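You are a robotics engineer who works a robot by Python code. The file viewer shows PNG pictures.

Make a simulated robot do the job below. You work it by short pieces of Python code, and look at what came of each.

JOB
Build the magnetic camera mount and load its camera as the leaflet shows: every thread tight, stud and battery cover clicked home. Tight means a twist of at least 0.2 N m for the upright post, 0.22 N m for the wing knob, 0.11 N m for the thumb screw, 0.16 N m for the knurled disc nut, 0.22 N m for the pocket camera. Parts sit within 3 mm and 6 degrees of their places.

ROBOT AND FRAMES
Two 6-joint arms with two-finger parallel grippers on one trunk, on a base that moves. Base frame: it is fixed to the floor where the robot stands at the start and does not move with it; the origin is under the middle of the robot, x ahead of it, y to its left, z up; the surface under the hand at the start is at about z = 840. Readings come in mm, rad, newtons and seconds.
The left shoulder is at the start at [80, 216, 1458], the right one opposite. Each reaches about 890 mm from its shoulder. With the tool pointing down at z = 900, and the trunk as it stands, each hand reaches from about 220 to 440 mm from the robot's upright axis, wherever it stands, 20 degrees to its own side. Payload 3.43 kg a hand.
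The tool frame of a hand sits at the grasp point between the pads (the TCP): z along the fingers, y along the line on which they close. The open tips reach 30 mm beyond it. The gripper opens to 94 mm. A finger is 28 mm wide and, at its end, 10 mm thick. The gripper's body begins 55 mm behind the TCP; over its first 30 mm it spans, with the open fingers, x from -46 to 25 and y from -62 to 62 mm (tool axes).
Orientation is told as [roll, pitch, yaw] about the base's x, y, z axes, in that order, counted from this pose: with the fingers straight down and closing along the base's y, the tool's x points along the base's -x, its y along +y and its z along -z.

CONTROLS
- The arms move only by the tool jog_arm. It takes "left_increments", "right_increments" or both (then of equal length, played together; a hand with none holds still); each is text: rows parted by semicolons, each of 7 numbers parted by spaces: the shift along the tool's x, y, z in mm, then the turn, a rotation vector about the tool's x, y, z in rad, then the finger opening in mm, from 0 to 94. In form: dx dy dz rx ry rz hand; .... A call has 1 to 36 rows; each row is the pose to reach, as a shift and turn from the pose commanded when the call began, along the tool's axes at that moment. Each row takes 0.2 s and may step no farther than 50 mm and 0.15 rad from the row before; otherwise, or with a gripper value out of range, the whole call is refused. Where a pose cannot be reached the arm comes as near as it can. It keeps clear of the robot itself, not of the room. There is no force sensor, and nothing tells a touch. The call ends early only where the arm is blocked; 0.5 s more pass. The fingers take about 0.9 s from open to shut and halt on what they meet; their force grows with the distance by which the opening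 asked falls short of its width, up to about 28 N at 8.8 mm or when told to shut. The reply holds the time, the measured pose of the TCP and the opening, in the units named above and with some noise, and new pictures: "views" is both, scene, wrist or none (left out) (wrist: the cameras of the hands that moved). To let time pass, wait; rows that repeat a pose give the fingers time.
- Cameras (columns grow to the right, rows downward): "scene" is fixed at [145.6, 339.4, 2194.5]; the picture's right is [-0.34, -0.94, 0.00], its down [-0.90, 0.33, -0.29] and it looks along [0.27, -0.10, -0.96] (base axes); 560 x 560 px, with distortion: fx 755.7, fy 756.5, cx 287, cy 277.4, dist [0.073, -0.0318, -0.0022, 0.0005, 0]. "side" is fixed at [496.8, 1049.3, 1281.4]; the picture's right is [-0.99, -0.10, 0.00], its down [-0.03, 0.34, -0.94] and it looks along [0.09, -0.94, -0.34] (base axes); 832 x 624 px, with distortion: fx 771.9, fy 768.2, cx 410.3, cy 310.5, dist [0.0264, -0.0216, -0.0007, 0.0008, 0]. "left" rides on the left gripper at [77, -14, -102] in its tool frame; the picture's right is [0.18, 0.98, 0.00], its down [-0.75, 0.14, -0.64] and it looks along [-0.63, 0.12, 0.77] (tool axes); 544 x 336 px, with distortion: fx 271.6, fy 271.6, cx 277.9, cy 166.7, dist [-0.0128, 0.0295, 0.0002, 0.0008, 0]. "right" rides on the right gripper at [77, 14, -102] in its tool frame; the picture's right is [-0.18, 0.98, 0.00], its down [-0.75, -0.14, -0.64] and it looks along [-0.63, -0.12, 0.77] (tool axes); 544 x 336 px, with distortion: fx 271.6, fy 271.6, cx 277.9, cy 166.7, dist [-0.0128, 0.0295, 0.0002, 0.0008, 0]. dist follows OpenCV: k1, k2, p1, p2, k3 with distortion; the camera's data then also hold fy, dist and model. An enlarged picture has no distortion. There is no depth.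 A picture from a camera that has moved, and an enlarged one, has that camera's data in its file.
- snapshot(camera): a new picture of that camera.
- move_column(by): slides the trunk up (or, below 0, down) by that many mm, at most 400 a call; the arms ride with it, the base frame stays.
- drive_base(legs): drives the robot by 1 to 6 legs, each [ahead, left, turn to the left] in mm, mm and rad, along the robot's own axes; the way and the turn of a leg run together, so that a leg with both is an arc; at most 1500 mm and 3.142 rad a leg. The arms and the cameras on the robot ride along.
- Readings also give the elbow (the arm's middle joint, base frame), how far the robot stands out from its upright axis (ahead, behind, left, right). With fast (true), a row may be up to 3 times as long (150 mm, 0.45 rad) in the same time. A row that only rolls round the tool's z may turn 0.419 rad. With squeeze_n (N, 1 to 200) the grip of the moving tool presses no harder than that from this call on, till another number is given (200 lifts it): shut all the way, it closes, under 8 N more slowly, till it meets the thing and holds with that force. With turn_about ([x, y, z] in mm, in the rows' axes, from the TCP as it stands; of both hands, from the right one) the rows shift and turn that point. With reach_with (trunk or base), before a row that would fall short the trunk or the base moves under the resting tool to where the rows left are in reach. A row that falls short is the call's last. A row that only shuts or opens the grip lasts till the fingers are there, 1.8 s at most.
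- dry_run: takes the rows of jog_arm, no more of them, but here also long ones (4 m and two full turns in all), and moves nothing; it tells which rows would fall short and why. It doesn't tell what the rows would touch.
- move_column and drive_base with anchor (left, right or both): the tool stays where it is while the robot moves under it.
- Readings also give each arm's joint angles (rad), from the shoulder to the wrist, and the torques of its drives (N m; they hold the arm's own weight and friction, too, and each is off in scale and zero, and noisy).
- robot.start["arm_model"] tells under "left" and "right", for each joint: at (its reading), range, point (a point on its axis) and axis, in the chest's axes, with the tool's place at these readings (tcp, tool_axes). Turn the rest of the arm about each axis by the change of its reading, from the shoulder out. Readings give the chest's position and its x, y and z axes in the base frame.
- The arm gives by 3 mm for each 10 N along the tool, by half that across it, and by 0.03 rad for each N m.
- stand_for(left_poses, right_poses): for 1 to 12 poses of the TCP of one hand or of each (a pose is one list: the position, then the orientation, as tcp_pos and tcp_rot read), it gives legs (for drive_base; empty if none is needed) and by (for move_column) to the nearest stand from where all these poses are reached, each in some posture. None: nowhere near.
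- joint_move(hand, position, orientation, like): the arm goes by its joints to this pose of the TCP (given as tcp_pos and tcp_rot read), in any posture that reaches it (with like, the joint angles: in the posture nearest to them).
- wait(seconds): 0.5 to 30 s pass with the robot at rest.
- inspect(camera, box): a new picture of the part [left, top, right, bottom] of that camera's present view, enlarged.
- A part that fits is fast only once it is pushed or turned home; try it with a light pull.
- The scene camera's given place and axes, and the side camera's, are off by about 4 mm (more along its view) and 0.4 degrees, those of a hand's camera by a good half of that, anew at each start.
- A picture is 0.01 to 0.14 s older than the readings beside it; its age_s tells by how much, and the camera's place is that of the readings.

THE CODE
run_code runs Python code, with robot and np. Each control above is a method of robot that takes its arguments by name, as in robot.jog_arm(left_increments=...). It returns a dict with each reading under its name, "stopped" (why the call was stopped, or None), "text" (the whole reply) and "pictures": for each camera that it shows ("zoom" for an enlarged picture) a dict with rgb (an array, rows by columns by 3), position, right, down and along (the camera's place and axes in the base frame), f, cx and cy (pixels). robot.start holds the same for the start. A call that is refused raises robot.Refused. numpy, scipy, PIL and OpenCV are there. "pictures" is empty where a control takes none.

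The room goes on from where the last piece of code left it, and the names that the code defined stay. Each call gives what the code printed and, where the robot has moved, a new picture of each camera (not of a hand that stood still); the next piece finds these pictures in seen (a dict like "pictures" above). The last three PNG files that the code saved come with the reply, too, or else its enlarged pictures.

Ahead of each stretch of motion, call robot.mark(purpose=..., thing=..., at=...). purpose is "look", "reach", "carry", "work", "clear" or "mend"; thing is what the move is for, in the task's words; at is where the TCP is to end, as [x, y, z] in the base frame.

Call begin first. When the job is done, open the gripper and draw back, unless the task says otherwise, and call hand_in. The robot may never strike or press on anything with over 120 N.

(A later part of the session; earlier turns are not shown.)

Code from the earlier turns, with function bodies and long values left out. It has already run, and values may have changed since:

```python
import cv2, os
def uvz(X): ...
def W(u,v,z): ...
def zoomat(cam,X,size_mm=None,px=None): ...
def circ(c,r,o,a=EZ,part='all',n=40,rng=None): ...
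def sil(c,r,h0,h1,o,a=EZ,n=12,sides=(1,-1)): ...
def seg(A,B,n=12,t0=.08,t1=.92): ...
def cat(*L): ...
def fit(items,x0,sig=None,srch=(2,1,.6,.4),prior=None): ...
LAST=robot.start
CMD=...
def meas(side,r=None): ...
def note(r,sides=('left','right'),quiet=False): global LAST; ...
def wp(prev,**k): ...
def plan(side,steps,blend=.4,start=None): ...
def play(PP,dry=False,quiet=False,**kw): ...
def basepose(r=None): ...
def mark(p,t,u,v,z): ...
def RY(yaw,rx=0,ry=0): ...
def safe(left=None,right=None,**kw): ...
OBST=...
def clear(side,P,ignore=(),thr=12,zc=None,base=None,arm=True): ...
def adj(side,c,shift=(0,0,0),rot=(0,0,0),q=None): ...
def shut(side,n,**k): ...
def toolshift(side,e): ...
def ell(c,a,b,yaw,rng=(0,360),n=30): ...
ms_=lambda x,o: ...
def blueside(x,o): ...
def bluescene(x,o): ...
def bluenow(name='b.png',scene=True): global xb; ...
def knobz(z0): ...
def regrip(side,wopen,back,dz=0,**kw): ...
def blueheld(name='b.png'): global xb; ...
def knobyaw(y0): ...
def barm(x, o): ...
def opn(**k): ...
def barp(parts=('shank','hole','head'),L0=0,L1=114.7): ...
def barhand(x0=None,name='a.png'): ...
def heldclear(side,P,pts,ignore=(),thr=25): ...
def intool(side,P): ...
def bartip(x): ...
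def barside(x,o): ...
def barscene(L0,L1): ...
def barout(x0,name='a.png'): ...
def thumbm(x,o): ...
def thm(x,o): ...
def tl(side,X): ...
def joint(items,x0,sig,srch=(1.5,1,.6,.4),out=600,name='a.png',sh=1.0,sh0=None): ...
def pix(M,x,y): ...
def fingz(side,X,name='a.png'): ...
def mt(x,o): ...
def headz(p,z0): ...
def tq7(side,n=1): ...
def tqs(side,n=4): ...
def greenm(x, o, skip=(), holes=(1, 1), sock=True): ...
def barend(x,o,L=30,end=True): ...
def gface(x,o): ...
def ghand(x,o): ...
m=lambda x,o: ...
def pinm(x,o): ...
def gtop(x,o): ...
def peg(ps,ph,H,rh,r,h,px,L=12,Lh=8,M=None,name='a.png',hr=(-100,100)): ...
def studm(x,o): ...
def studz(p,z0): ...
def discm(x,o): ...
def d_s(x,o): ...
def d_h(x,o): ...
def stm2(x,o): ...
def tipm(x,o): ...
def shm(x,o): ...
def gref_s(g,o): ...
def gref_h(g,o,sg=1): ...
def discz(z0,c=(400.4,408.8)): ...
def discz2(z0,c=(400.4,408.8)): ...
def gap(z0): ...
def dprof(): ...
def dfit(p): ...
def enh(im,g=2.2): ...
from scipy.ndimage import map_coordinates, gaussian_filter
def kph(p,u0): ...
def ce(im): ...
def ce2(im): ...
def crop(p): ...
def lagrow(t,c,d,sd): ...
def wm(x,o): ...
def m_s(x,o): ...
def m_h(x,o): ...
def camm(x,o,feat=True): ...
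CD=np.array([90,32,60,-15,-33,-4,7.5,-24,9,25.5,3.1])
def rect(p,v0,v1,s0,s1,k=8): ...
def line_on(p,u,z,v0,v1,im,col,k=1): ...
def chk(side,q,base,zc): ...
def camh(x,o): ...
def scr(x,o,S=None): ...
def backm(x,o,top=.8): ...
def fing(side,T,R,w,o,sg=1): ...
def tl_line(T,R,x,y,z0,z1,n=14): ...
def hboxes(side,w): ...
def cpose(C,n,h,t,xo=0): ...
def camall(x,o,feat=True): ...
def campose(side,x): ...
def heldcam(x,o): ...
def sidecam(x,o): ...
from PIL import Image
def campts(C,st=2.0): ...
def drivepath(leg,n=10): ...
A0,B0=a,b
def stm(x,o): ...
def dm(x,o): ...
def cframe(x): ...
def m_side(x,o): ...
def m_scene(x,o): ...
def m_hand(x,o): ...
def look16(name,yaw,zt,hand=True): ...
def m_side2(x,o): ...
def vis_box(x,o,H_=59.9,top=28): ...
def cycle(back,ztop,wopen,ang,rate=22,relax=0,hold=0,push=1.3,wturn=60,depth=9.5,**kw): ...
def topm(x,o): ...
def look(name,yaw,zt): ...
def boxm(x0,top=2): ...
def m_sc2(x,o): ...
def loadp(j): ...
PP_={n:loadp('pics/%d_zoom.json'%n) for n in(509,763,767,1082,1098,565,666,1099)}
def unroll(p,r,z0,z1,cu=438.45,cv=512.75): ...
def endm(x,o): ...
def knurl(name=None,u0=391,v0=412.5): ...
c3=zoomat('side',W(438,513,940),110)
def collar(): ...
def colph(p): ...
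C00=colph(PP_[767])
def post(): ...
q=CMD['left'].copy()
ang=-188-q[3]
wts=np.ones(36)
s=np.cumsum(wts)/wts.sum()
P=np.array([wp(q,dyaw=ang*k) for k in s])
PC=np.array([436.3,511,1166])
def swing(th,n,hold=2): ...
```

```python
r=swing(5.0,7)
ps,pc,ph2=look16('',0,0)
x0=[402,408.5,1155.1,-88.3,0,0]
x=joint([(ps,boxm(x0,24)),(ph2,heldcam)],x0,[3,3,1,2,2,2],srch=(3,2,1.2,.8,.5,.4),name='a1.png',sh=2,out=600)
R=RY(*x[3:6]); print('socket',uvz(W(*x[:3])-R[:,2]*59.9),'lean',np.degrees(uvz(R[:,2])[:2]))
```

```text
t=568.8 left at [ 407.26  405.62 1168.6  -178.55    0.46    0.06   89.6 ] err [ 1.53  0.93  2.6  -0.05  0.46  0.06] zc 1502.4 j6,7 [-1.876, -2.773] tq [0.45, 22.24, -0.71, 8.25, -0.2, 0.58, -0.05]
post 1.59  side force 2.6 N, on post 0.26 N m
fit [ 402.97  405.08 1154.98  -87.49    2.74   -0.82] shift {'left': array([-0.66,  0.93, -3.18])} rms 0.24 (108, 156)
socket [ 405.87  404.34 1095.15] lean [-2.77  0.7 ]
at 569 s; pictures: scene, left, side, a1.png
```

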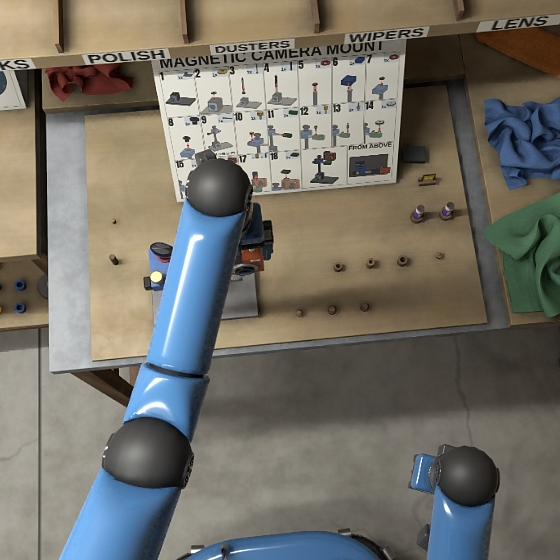

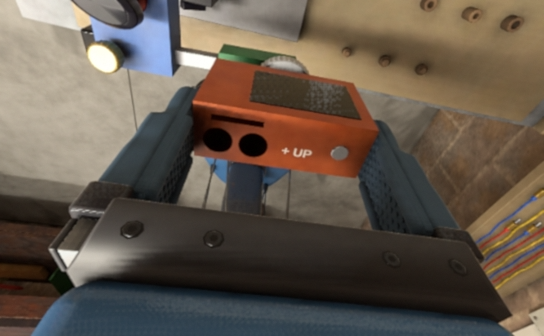

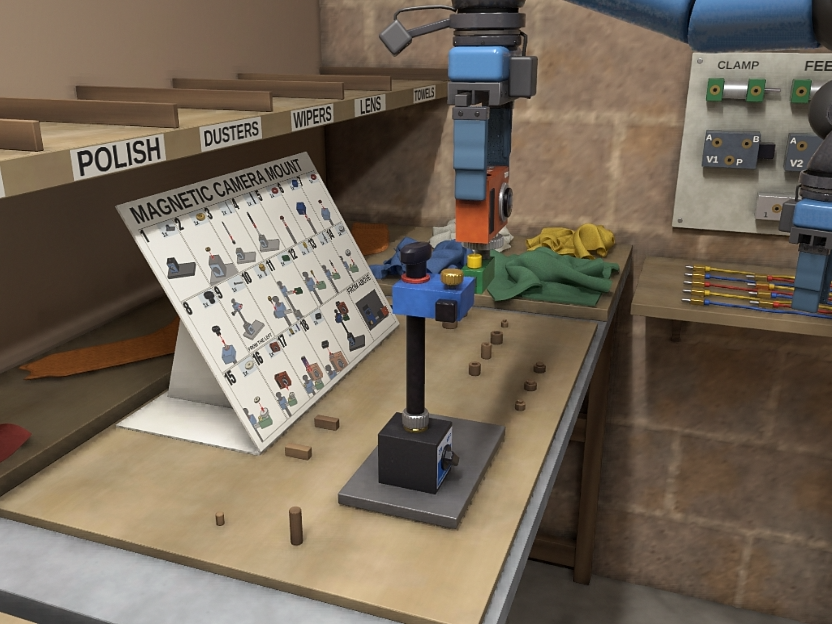

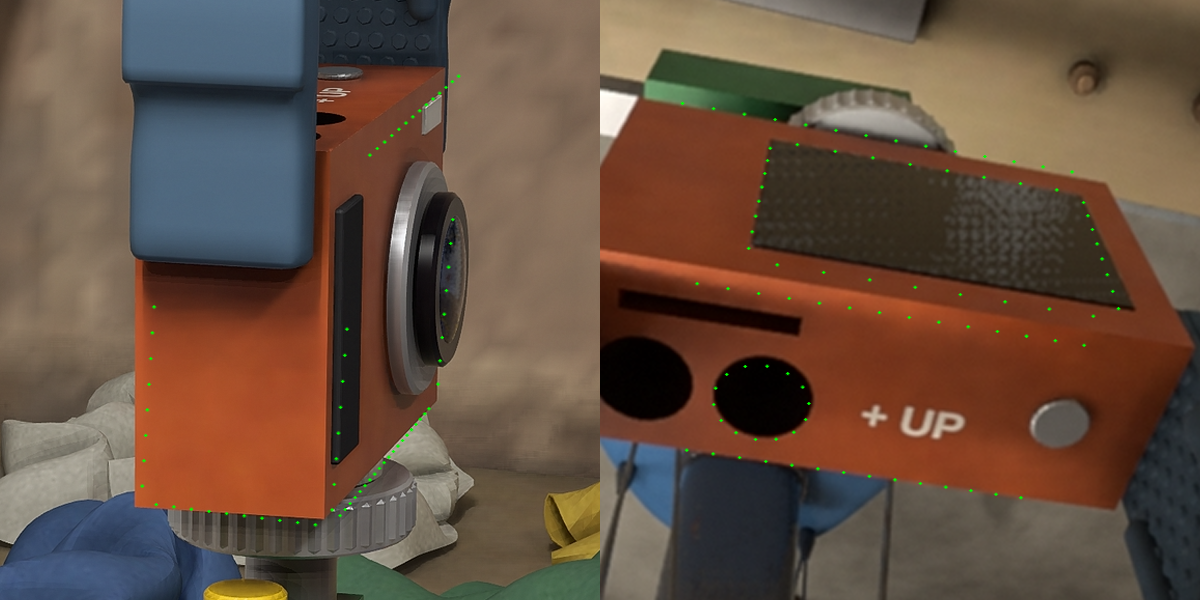

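```python
mark('work','upright post',398,410,1168)
r=swing(-5.0,7)
```

```text
t=570.7 left at [ 399.69  408.93 1169.1  -183.59   -0.52    0.4    89.6 ] err [ 3.11  1.16  3.1  -0.09 -0.52  0.4 ] zc 1502.6 j6,7 [-1.908, -2.859] tq [1.69, 19.97, -0.55, 6.26, -0.27, -0.56, -0.04]
post -0.31  side force -2.5 N, on post -0.28 N m
at 571 s; pictures: scene, left, side, 1152_zoom.png
```

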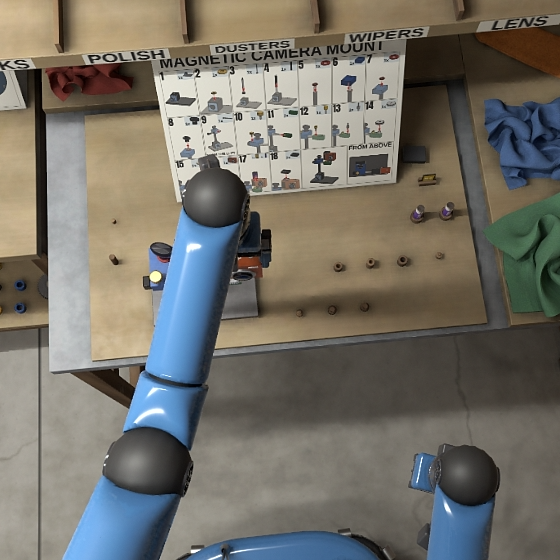

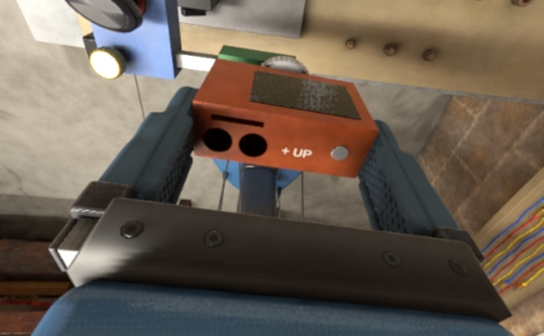

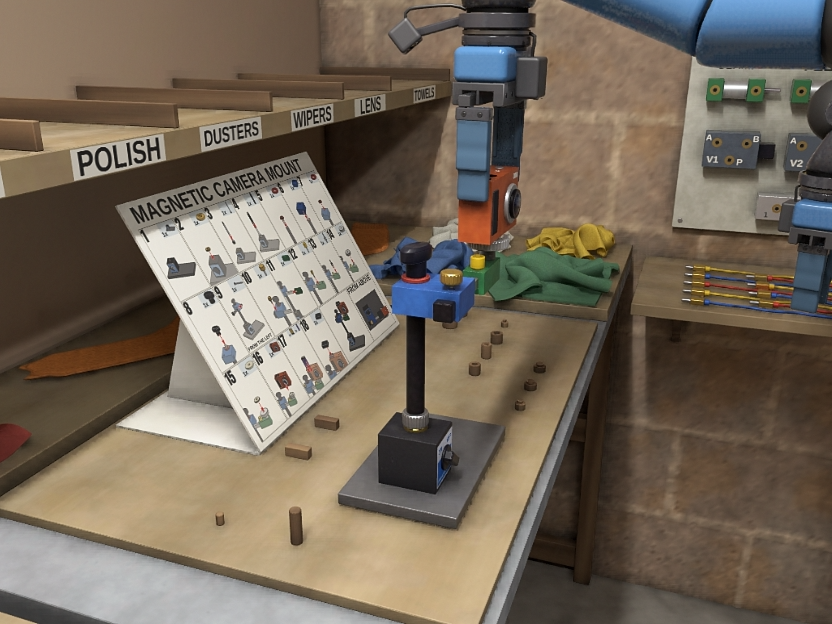

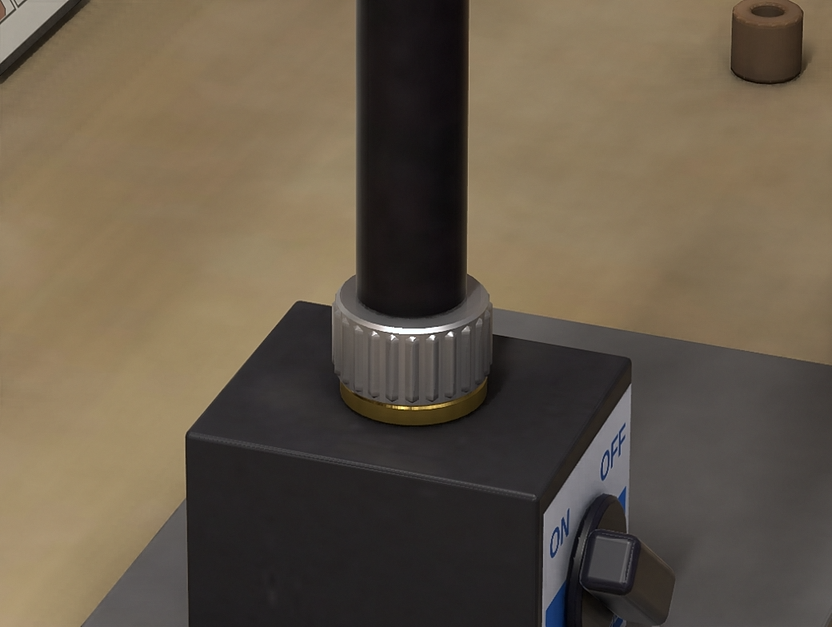

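```python
mark('clear','pocket camera',400,409,1191)
q=CMD['left'].copy()
qa=wp(q,**adj('left',PC,rot=(0,0,.8),q=q)); qb=wp(q,**adj('left',PC,rot=(0,0,1.6),q=q)); qc=wp(qb,w=94)
OBST['camera']=campts(np.array([398.5,407.3,1155,-92]))
st=[dict(z=1192,sp=100),dict(t=.1),dict(u=420,v=465,z=1192,yaw=-158,w=62,rs=42),dict(u=436.3,v=511,z=1172,yaw=-138,w=40,rs=42),dict(z=1142,yaw=-117,rs=42),dict(t=.2)]
P=plan('left',st,start=qc,blend=.3); print(len(P))
clear('left',P,thr=12); print([chk('left',q_,basepose(),LAST['chest position'][2]) for q_ in P])
PP=np.vstack([[qa,qb,qb,qc],P]); play({'left':PP},dry=True)
print(P.round(1))
```

```text
13
clearance left {'camera': (1.4, 'f-', 0.0)}
[(0.092, 630), (0.058, 627), (0.046, 626), (0.047, 626), (0.05, 627), (0.061, 629), (0.085, 632), (0.113, 636), (0.141, 640), (0.168, 642), (0.193, 644), (0.201, 645), (0.201, 645)]
17 rows: every row is in reach
[[ 399.5  406.7 1172.3 -181.9    0.     0.    94. ]
 [ 399.5  406.7 1186.7 -181.9    0.     0.    94. ]
 [ 401.9  413.5 1192.  -179.1    0.     0.    90.3]
 [ 407.9  430.8 1192.  -172.     0.     0.    80.8]
 [ 414.6  449.5 1192.  -164.3    0.     0.    70.5]
 [ 421.1  468.  1189.7 -156.7    0.     0.    60.7]
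 [ 427.4  485.8 1183.  -149.     0.     0.    52.1]
 [ 433.4  502.7 1175.1 -141.3    0.     0.    44. ]
 [ 436.2  510.7 1165.6 -133.6    0.     0.    40.1]
 [ 436.3  511.  1154.7 -125.9    0.     0.    40. ]
 [ 436.3  511.  1145.1 -119.2    0.     0.    40. ]
 [ 436.3  511.  1142.  -117.     0.     0.    40. ]
 [ 436.3  511.  1142.  -117.    -0.     0.    40. ]]
at 571 s; pictures: scene, side
```

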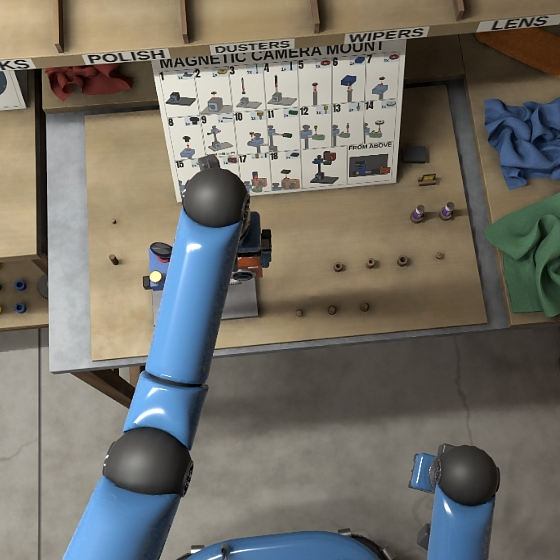

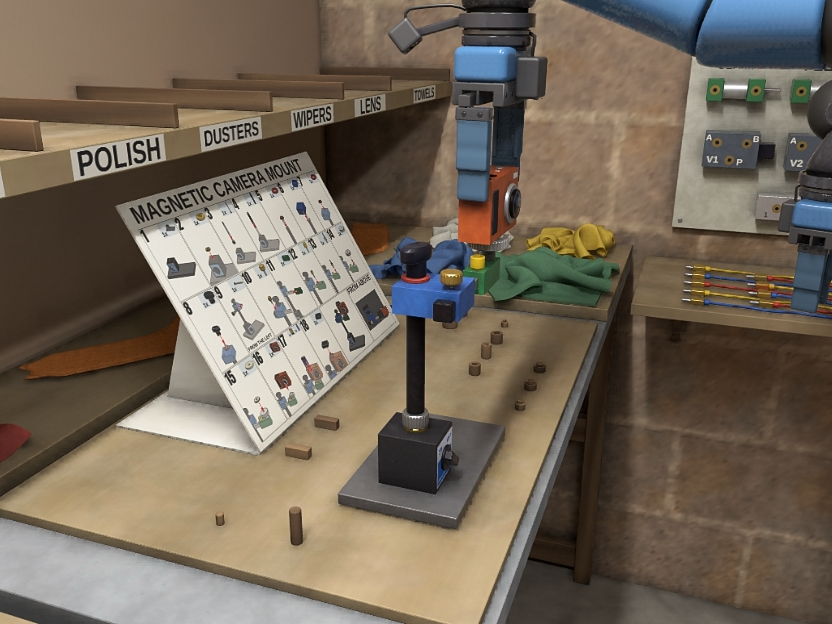

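```python
qa=wp(qa,dv=-.4); qb=wp(qb,dv=-.8); qc=wp(qb,w=94)
st[0]=dict(z=1194,sp=100); st[1]=dict(t=.15); st[2]['z']=1194
P=plan('left',st,start=qc,blend=.3); clear('left',P[1:],thr=12)
r=play({'left':np.array([qa,qb,qb,qc])},quiet=True)
mark('reach','wing knob',438.5,512.8,1120)
r=play({'left':P}); print('post',post())
ps=zoomat('side',W(430,500,1110),120); ph=zoomat('left',W(438.45,512.75,1100),80)
Image.fromarray(ps['rgb']).save('a2.png'); Image.fromarray(cv2.resize(ph['rgb'],None,fx=2,fy=2,interpolation=cv2.INTER_CUBIC)).save('a3.png')
```

```text
clearance left {'camera': (2.9, 'f-', 0.0)}
t=574.9 left at [ 437.58  513.29 1143.8  -117.06   -0.06   -0.23   40.7 ] err [ 1.28  2.29  1.8  -0.06 -0.06 -0.23] zc 1503.7 j6,7 [-1.805, -1.876] tq [-0.28, 22.04, -0.59, 7.99, 0.01, -0.05, -0.03]
post -0.26
at 575 s; pictures: scene, left, side, a2.png, a3.png
```

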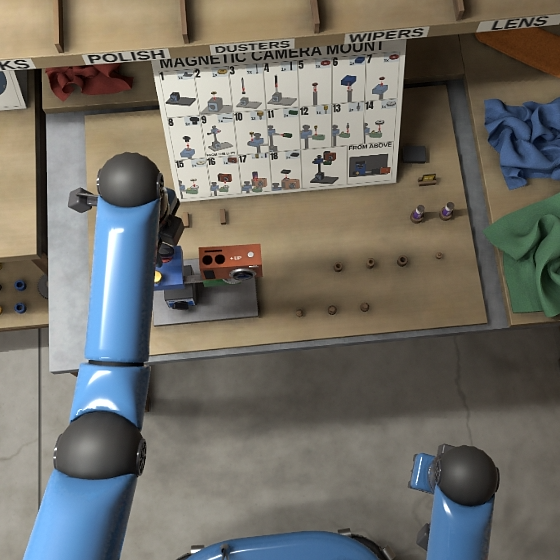

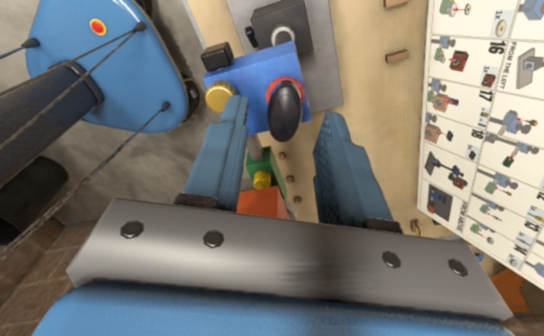

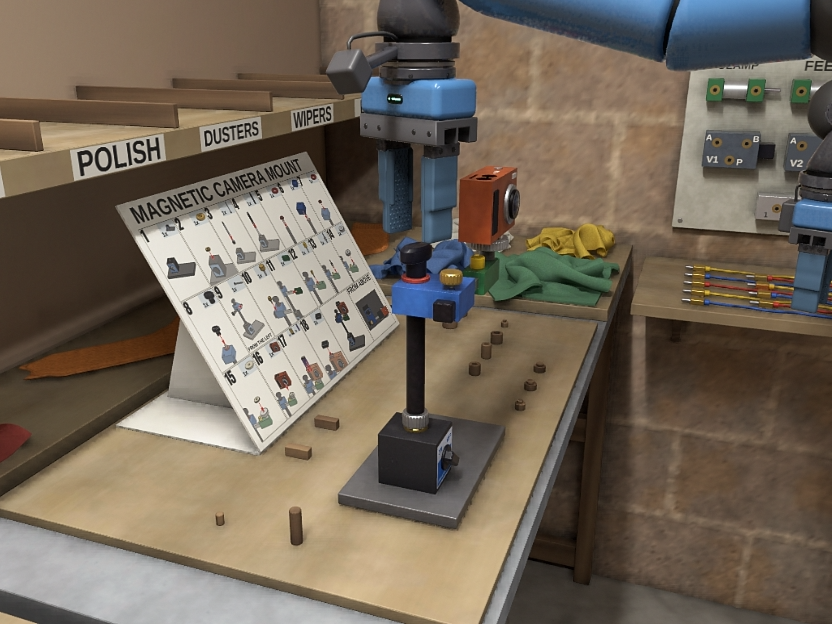

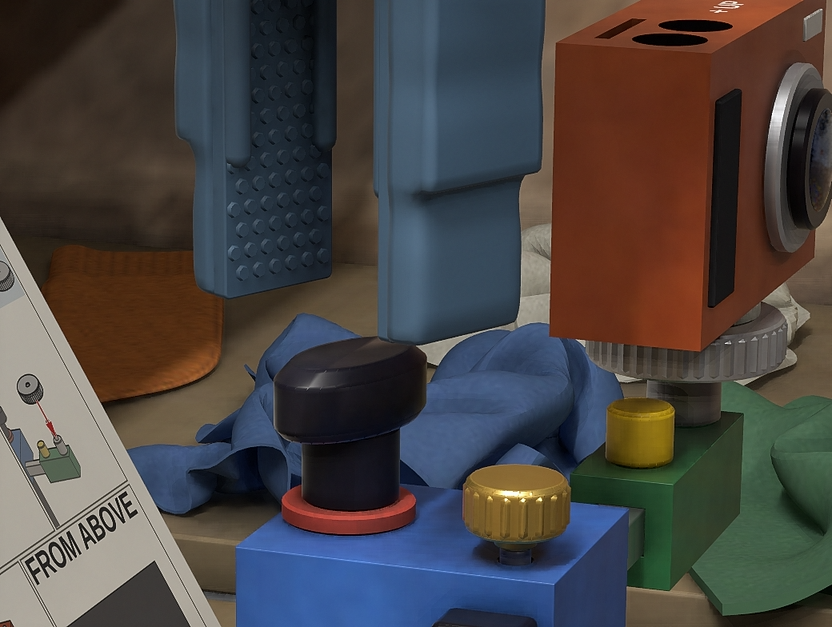

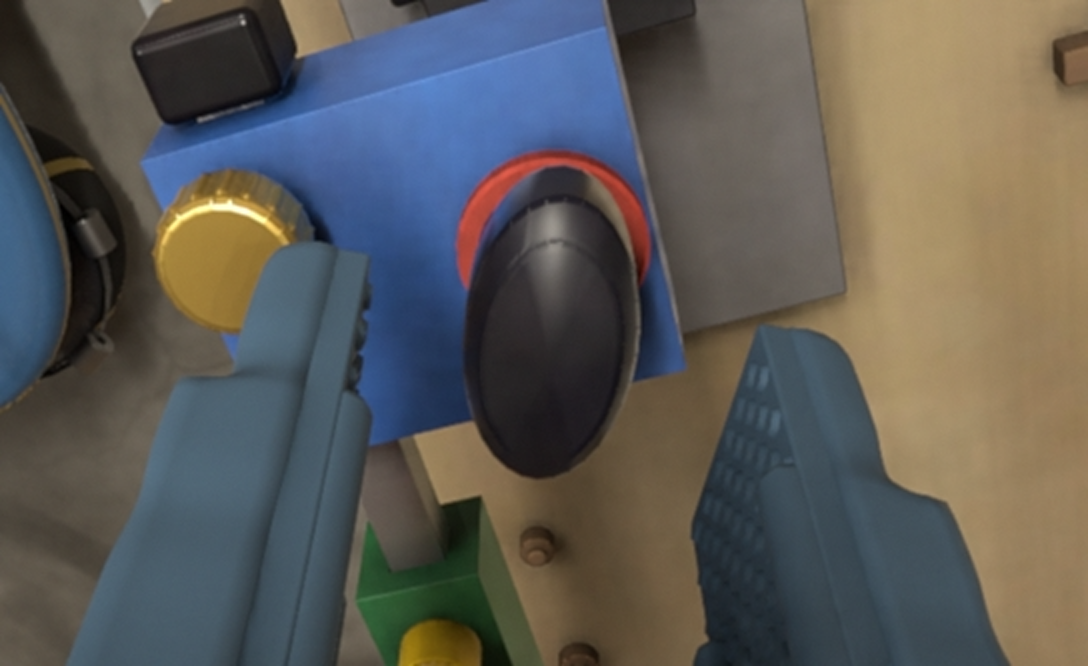

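```python
def km(x,o):
    L=[ell(W(x[0],x[1],1100.5),x[3],x[4],x[2],rng=(70,290),n=30),circ(W(x[0],x[1],x[6]),x[5],o,n=8,rng=(50,85)),circ(W(x[0],x[1],x[6]),x[5],o,n=8,rng=(-85,-50))]
    return cat(*L)
def ks(x,o): return cat(sil(W(x[0],x[1],1080),x[7],0,6,o,n=6),circ(W(x[0],x[1],x[6]),x[5],o,n=16,rng=(-100,100)))
x=joint([(ph,km),(ps,ks)],[438.45,512.75,66,20,10.8,12.2,1075.5,8.7],[.3,.3,6,2,1,.7,2,.7],srch=(2,1.2,.8,.5,.4),name='a4.png',sh=2,out=600)
e=tl('left',[x[0],x[1],1100.5]); print(e, toolshift('left',[e[0],e[1],0]))
```

```text
fit [ 438.57  512.82   67.85   21.71   10.58   12.51 1077.09    9.29] shift {'left': array([1.3 , 0.97, 0.72])} rms 0.15 (71, 74)
[ 1.76  1.32 42.53] {'du': np.float64(1.9799989190941736), 'dv': np.float64(0.9675817998479961), 'dz': np.float64(0.0)}
at 575 s; pictures: a4.png
```

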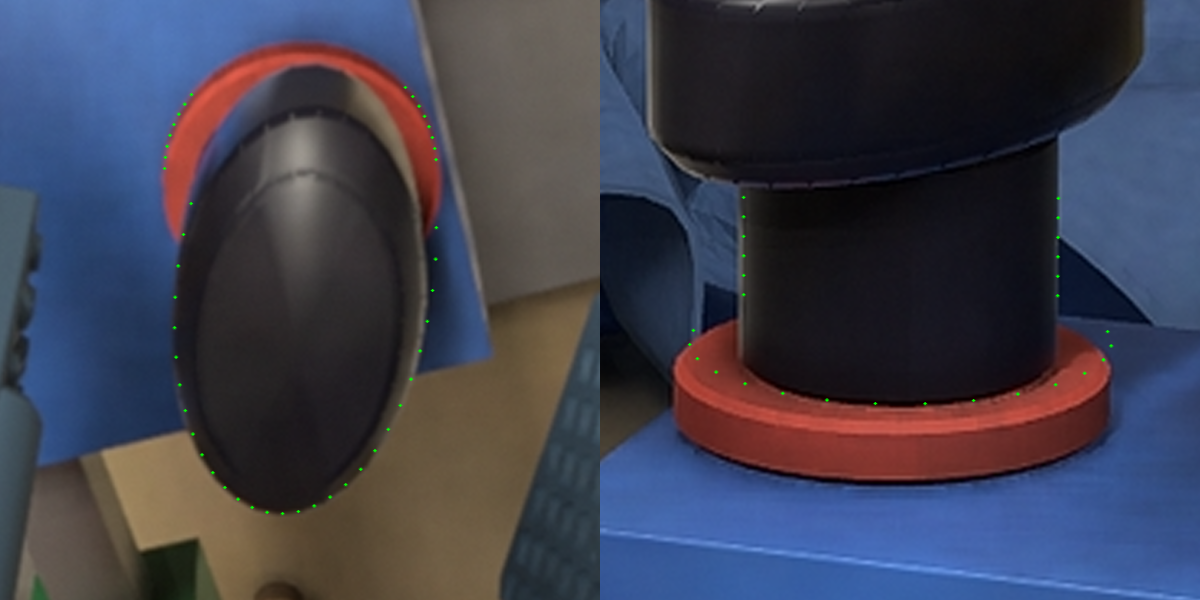

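```python
def km(x,o):
    L=[ell(W(x[0],x[1],1100),x[3],x[4],x[2],rng=(85,275),n=30),ell(W(x[0],x[1],x[8]),x[3],x[4],x[2],rng=(-25,25),n=8),circ(W(x[0],x[1],x[6]-2.6),x[5],o,n=24,rng=(-75,75))]
    return cat(*L)
def ks(x,o): return cat(sil(W(x[0],x[1],1080),x[7],0,6,o,n=6),circ(W(x[0],x[1],x[6]-2.6),x[5],o,n=16,rng=(-70,70)),sil(W(x[0],x[1],x[6]),x[5],-2.3,-.5,o,n=3))
x=joint([(ph,km),(ps,ks)],[438.55,512.75,65,19.5,10.4,12.9,1074.5,9.3,1092],[.3,.3,6,2,1,.7,1,.7,1.5],srch=(2,1.2,.8,.5,.4),name='a4.png',sh=2,out=600)
e=tl('left',[x[0],x[1],1100.5]); print(e, toolshift('left',[e[0],e[1],0]))
```

```text
fit [ 438.71  512.84   66.34   20.01   10.46   12.85 1074.73    9.35 1090.97] shift {'left': array([ 0.52, -1.67, -0.24])} rms 0.16 (94, 96)
[-0.87  1.95 43.48] {'du': np.float64(1.3399250470243753), 'dv': np.float64(-1.654584678663681), 'dz': np.float64(0.0)}
at 575 s; pictures: a4.png
```

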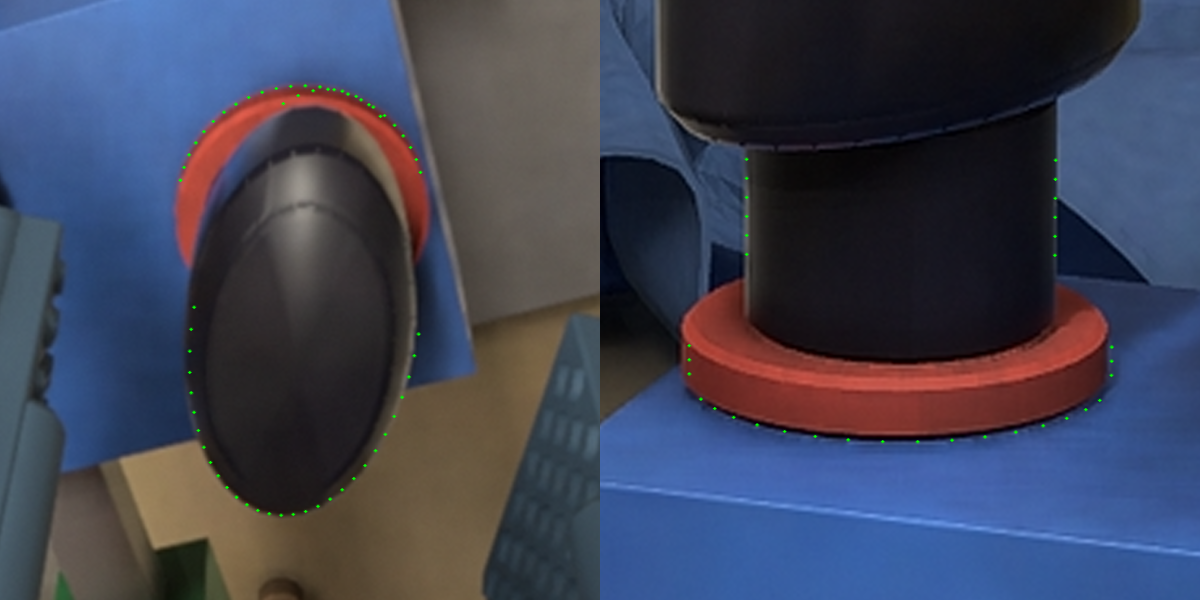

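```python
r=safe(left=[dict(du=1.5,dv=-.6,yaw=-114,z=1119.5,w=34,sp=60),dict(t=.2)],blend=.3,quiet=True)
mark('work','upright post',438.5,512.8,1120)
r=shut('left',200); print('post',post())
for k in range(4):
    q=CMD['left'].copy()
    r=play({'left':np.array([wp(q,dyaw=-1),wp(q,dyaw=-2),wp(q,dyaw=-2)])},quiet=True)
    m=meas('left'); pa=post(); t7=r['left_joint torques'][6]
    print('t',r['time'],'yaw',CMD['left'][3],'lag %.2f'%(m[3]-CMD['left'][3]),'w',m[6],'tq7',t7,'post',pa)
    if pa<-1.3 or t7<-.33: break
```

```text
t=577.0 left at [ 439.26  513.21 1121.9  -114.14   -0.17   -0.11   19.8 ] err [ 1.46  2.81  2.4  -0.14 -0.17 -0.11] zc 1503.7 j6,7 [-1.733, -1.824] tq [-0.48, 23.37, -0.98, 8.34, 0.1, 0.46, -0.02]
post -0.32
t 577.7 yaw -116.0 lag 0.66 w 19.9 tq7 -0.22 post -0.47
t 578.5 yaw -118.0 lag 0.94 w 19.6 tq7 -0.3 post -1.38
at 579 s; pictures: scene, left, side, 1166_zoom.png, 1168_zoom.png, 1170_zoom.png
```

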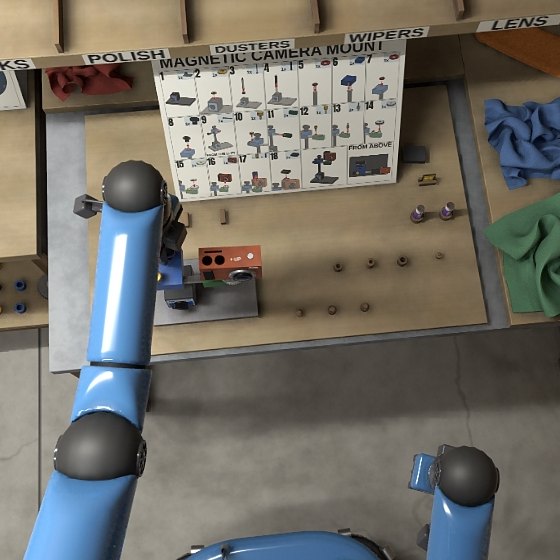

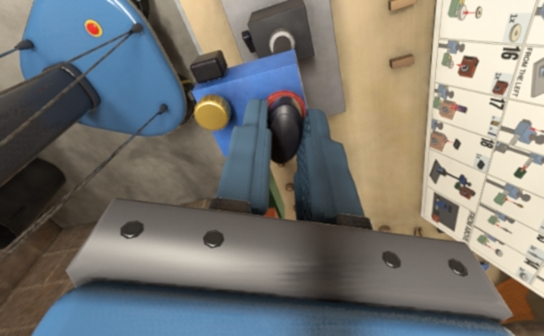

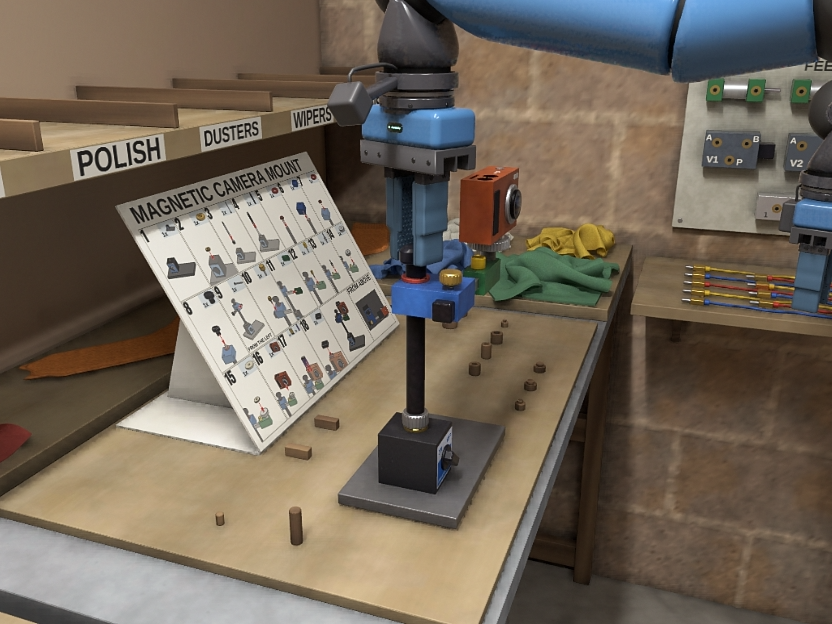

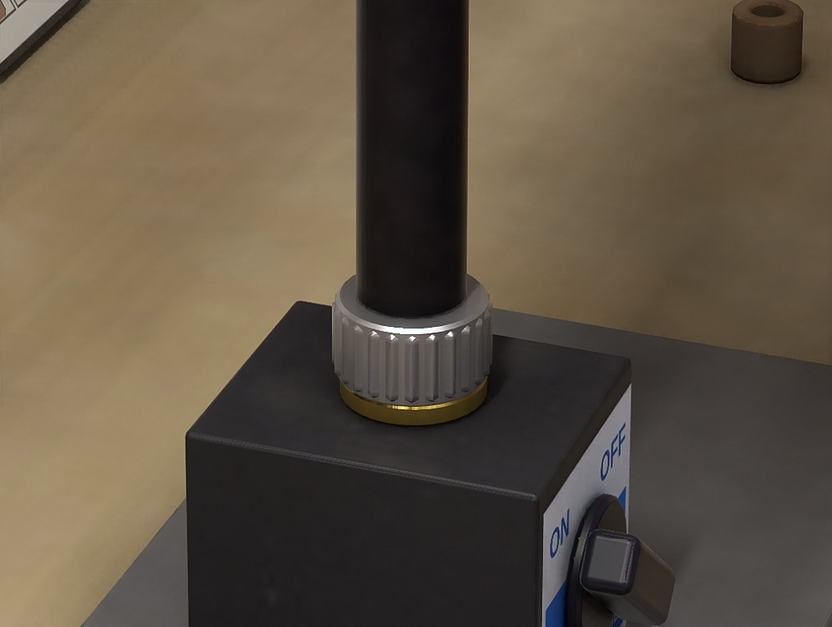

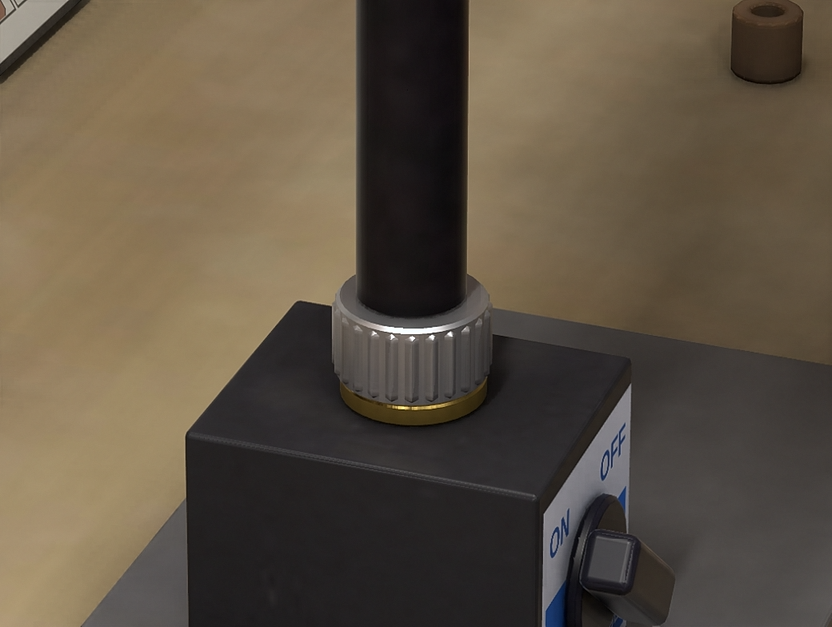

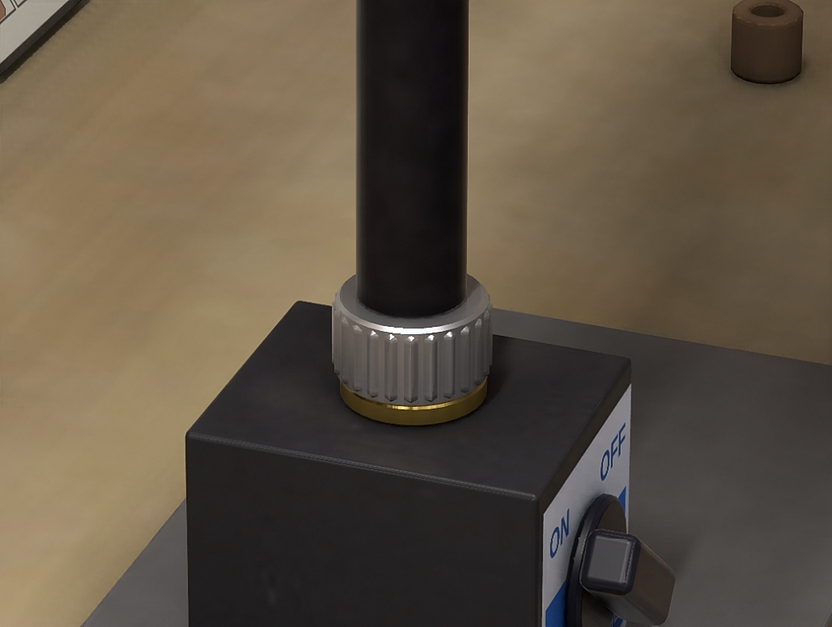

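```python
mark('clear','wing knob',438,513,1145)
r=opn(left=36); print(meas('left'),r['left_joint torques'],'post',post())
pc=zoomat('scene',W(400,420,1140),120); ps=zoomat('side',W(400,420,1115),120)
def m_top(x,o):
    K=cframe(x); R=RY(*x[3:6]); c=W(*x[:3]); H_=59.9
    return cat(camm(x,o)) 
x0=[398.5,410,1155.2,-92.5,0,0]
x=joint([(ps,boxm(x0,2)),(pc,camm)],x0,[3,3,1,2,1,1],srch=(3,2,1.2,.8,.5,.4),name='a5.png',sh=2,out=700)
R=RY(*x[3:6]); print('socket',uvz(W(*x[:3])-R[:,2]*59.9),'lean',np.degrees(uvz(R[:,2])[:2])); CF=x.copy()
for k in('blue','plate','cube','green','knob'): print(k,OBST[k].min(0),OBST[k].max(0))
```

```text
[ 440.24  511.81 1120.7  -118.15   -0.11   -0.06   35.7 ] [0.42, 21.57, -0.69, 7.86, 0.03, -0.01, -0.04] post -1.68
Traceback (most recent call last):
  File "code105", line 11, in joint
    x=fit(it,[*x0]+s0,[*sig]+[sh]*3*len(hc),srch)
  File "code9", line 60, in fit
    x=least_squares(ff,x,x_scale=sig,diff_step=None).x
      ~~~~~~~~~~~~~^^^^^^^^^^^^^^^^^^^^^^^^^^^^^^^^^
  File "code9", line 59, in ff
    r=f(y); r=np.sign(r)*np.sqrt(np.log1p(r*r)); return np.concatenate([r,(y-x0)/sig])
  File "code9", line 56, in f
    r=[((proj(p,m(y,pose(p)[0])[0])-e[0])*e[1]).sum(1)/e[3]*e[2]/(.15 if sr<.7 else .3*sr) for (p,m),e in zip(items,E)]
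         ~~~~~~~~~~~~~~~~~~~~~~~~~~^~~~~
ValueError: operands could not be broadcast together with shapes (118,2) (138,2)
at 580 s; pictures: scene, left, side, 1173_zoom.png, 1174_zoom.png, 1175_zoom.png
```

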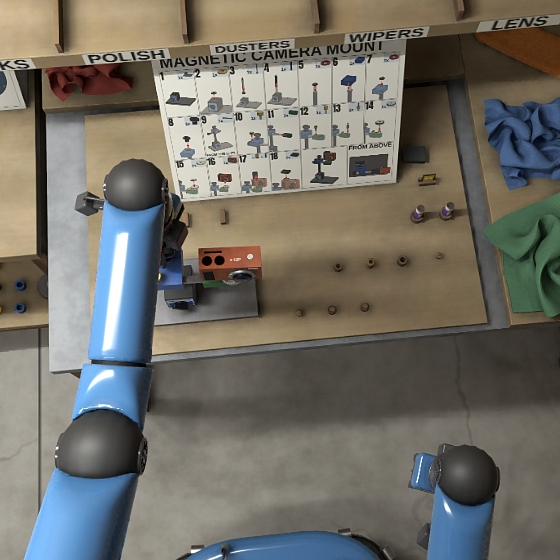

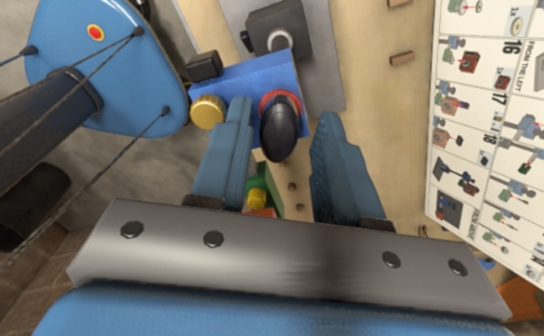

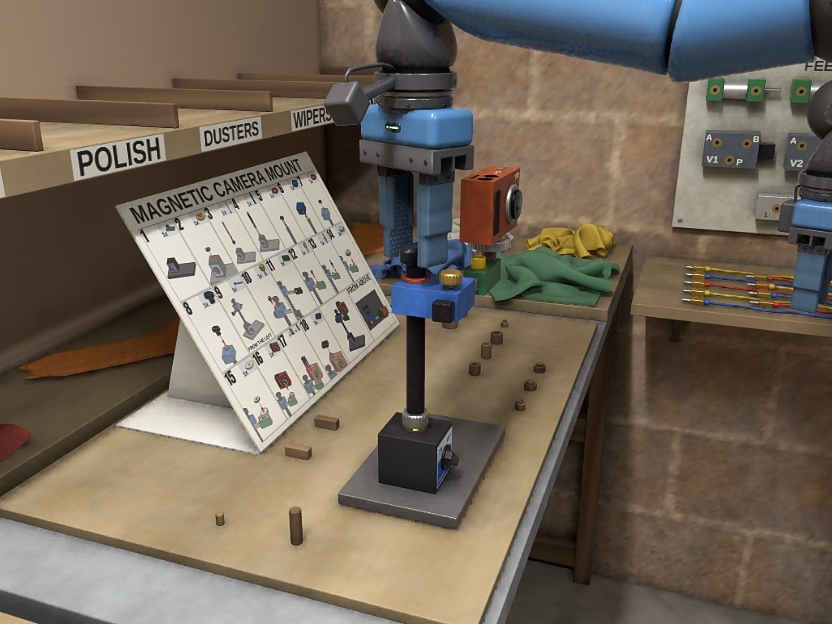

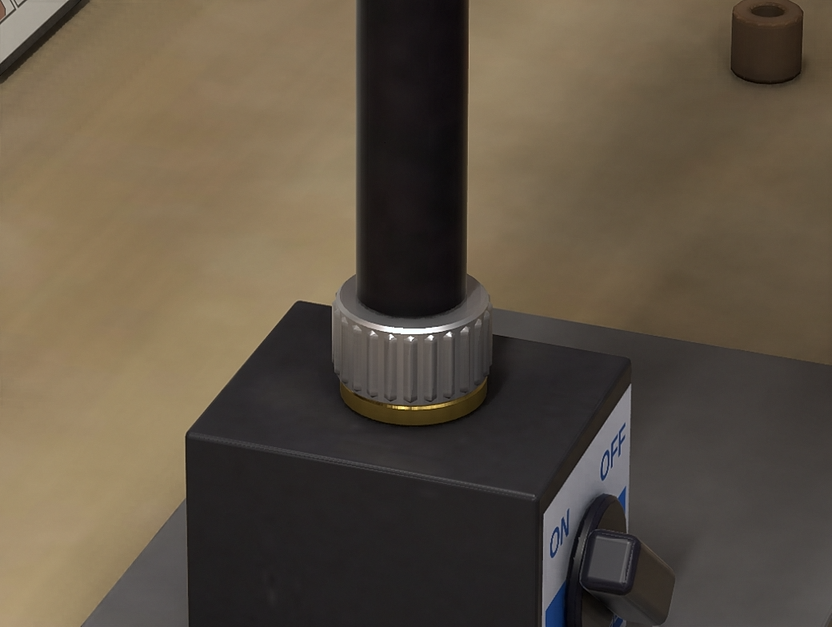

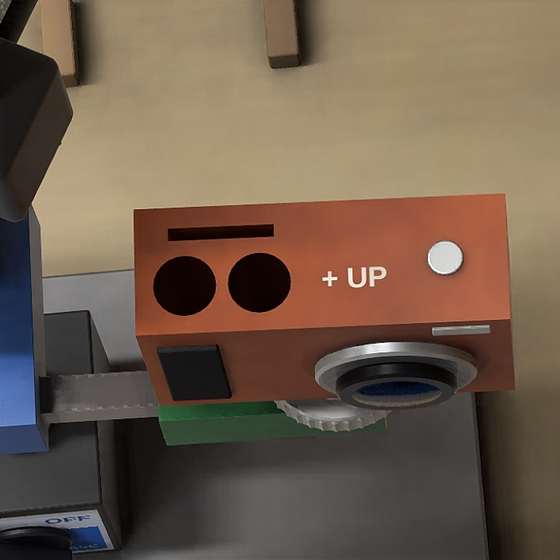

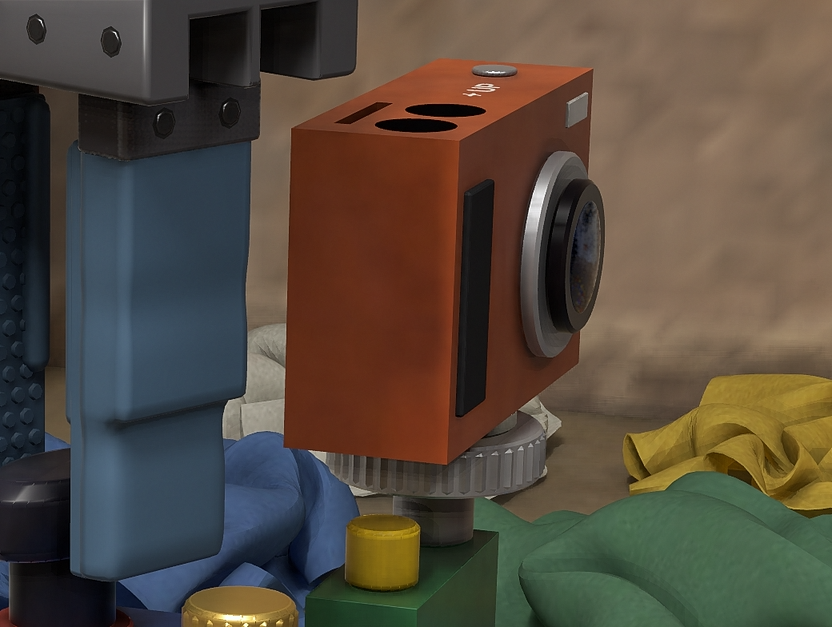

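```python
def topall(x,o):
    K=cframe(x); R=RY(*x[3:6]); c=W(*x[:3]); g=CD
    s0=lambda a,b: K(g[7]+a*g[9]/2,g[8]+b*g[10]/2,0)
    return cat(seg(K(-45,16,0),K(45,16,0),16),seg(K(-45,-16,0),K(45,-16,0),16),seg(K(-45,16,0),K(-45,-16,0),8),seg(K(45,16,0),K(45,-16,0),8),
      circ(K(g[3],g[5],0),g[6],o,R[:,2],n=16),circ(K(g[4],g[5],0),g[6],o,R[:,2],n=16),seg(s0(-1,-1),s0(1,-1),8),seg(s0(-1,1),s0(1,1),8),seg(s0(-1,-1),s0(-1,1),2,.3,.7),seg(s0(1,-1),s0(1,1),2,.3,.7))
def sidem(x,o):
    K=cframe(x); H_=59.9
    return cat(seg(K(-45,16,0),K(45,16,0),10),seg(K(-45,-16,0),K(45,-16,0),10),seg(K(-45,16,0),K(-45,-16,0),8),seg(K(45,16,0),K(45,-16,0),8),seg(K(-45,16,0),K(-45,16,H_),10),seg(K(-45,-16,0),K(-45,-16,H_),10),seg(K(-45,16,H_),K(-45,-16,H_),8),seg(K(-45,-16,H_),K(45,-16,H_),10))
x0=[398,410.2,1155.2,-93,0,0]
x=joint([(ps,sidem),(pc,topall)],x0,[3,3,1,2,1,1],srch=(3,2,1.2,.8,.5,.4),name='a5.png',sh=2,out=700)
R=RY(*x[3:6]); print('socket',uvz(W(*x[:3])-R[:,2]*59.9),'lean',np.degrees(uvz(R[:,2])[:2])); CF=x.copy()
for k in('blue','plate','cube','green','knob'): print(k,OBST[k].min(0),OBST[k].max(0))
```

```text
fit [ 398.3   408.99 1154.94  -92.75   -0.33    0.24] shift {} rms 0.10 (173, 174)
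socket [ 397.97  409.27 1095.04] lean [ 0.32 -0.26]
blue [ 389.5  487.7 1045.5] [ 452.5  537.7 1071.3]
plate [377.5 378.  852. ] [497.5 568.  865. ]
cube [408.4 487.8 865. ] [468.4 537.8 920. ]
green [ 387.1   398.78 1045.  ] [ 410.3   457.22 1067.7 ]
knob [ 426.48  494.45 1075.  ] [ 450.42  531.03 1103.  ]
at 580 s; pictures: a5.png
```

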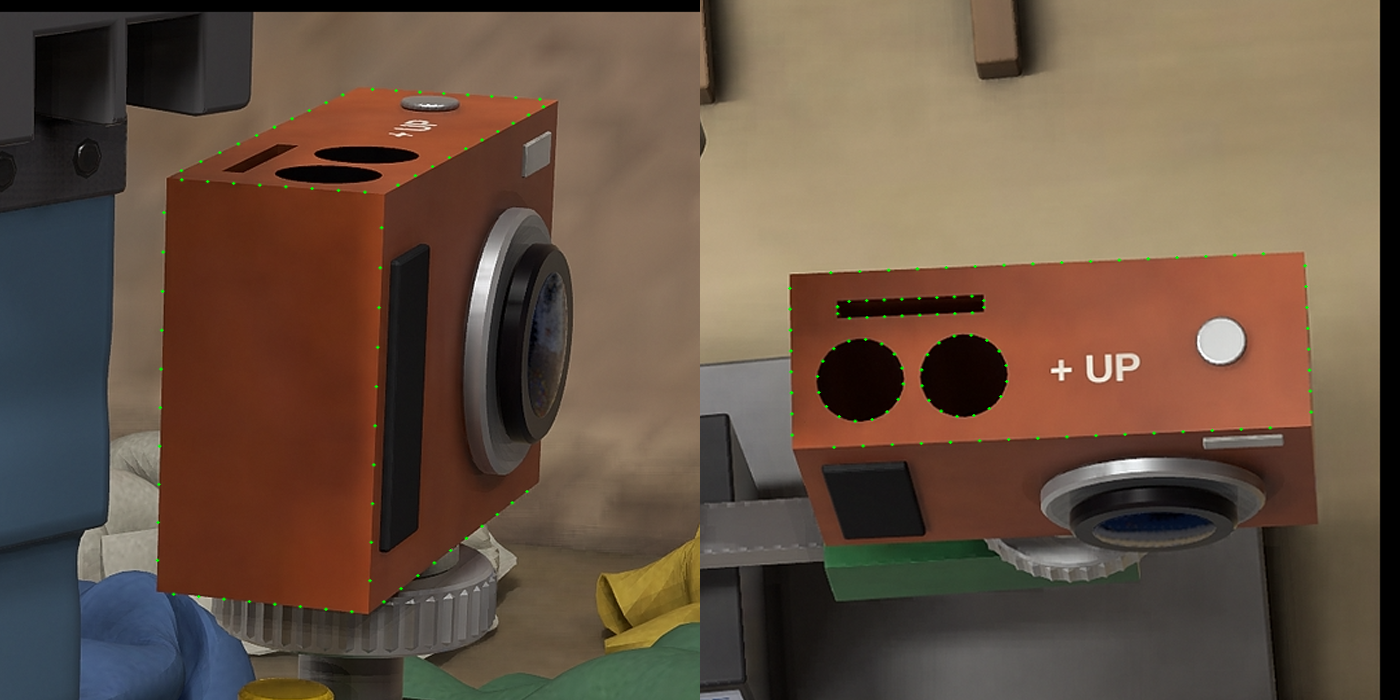

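```python
def lineyaw(p,A_,B_,z,n=20):
    def m(x,o):
        d=np.array(B_,float)-A_; nn=np.array([-d[1],d[0]])/np.linalg.norm(d); a=np.array(A_)+nn*x[0]; b=np.array(B_)+nn*x[1]
        return seg(W(*a,z),W(*b,z),n)
    x=fit([(p,m)],[0,0],[3,3],srch=(3,2,1.2,.8,.5)); L=np.linalg.norm(np.array(B_,float)-A_)
    return round(float(np.degrees((x[1]-x[0])/L)),2),x.round(2),round(fit.rms,2),fit.n
full=zoomat('scene',W(440,440,900),230)
print('plate right',lineyaw(full,(378,378),(420,378),865),lineyaw(B0,(400,378),(495,378),865))
print('plate near',lineyaw(full,(377.5,382),(377.5,520),865))
print('plate far B0',lineyaw(B0,(497.5,380),(497.5,400),865),lineyaw(B0,(497.5,445),(497.5,480),865))
print('cube right B0',lineyaw(B0,(410,487.8),(430,487.8),920),lineyaw(PP_[666],(410,487.8),(430,487.8),920))
print('blue 666 right',lineyaw(PP_[666],(391,487.7),(451,487.7),1071.3),'left',lineyaw(PP_[666],(415,537.7),(451,537.7),1071.3),'near',lineyaw(PP_[666],(389.5,489),(389.5,536),1071.3))
print('blue now right',lineyaw(full,(390,489),(425,488),1071.3))
Image.fromarray(cv2.resize(full['rgb'],None,fx=1.6,fy=1.6,interpolation=cv2.INTER_CUBIC)).save('a6.png')
```

```text
plate right (-0.12, array([0.23, 0.14]), 0.04, (20, 20)) (-0.03, array([0.12, 0.08]), 0.02, (20, 20))
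plate near (0.01, array([-1.8 , -1.78]), 0.06, (20, 20))
plate far B0 (-0.19, array([0.11, 0.05]), 0.01, (20, 20)) (-0.04, array([0.09, 0.07]), 0.02, (20, 20))
cube right B0 (0.14, array([0.04, 0.09]), 0.04, (20, 20)) (-0.09, array([ 0.  , -0.03]), 0.04, (20, 20))
blue 666 right (-5.39, array([ 1.74, -3.91]), 0.26, (11, 20)) left (-1.07, array([ 0.35, -0.33]), 0.02, (20, 20)) near (-1.03, array([-0.11, -0.95]), 0.01, (20, 20))
blue now right (-0.31, array([0.2 , 0.01]), 0.09, (20, 20))
at 580 s; pictures: a6.png
```

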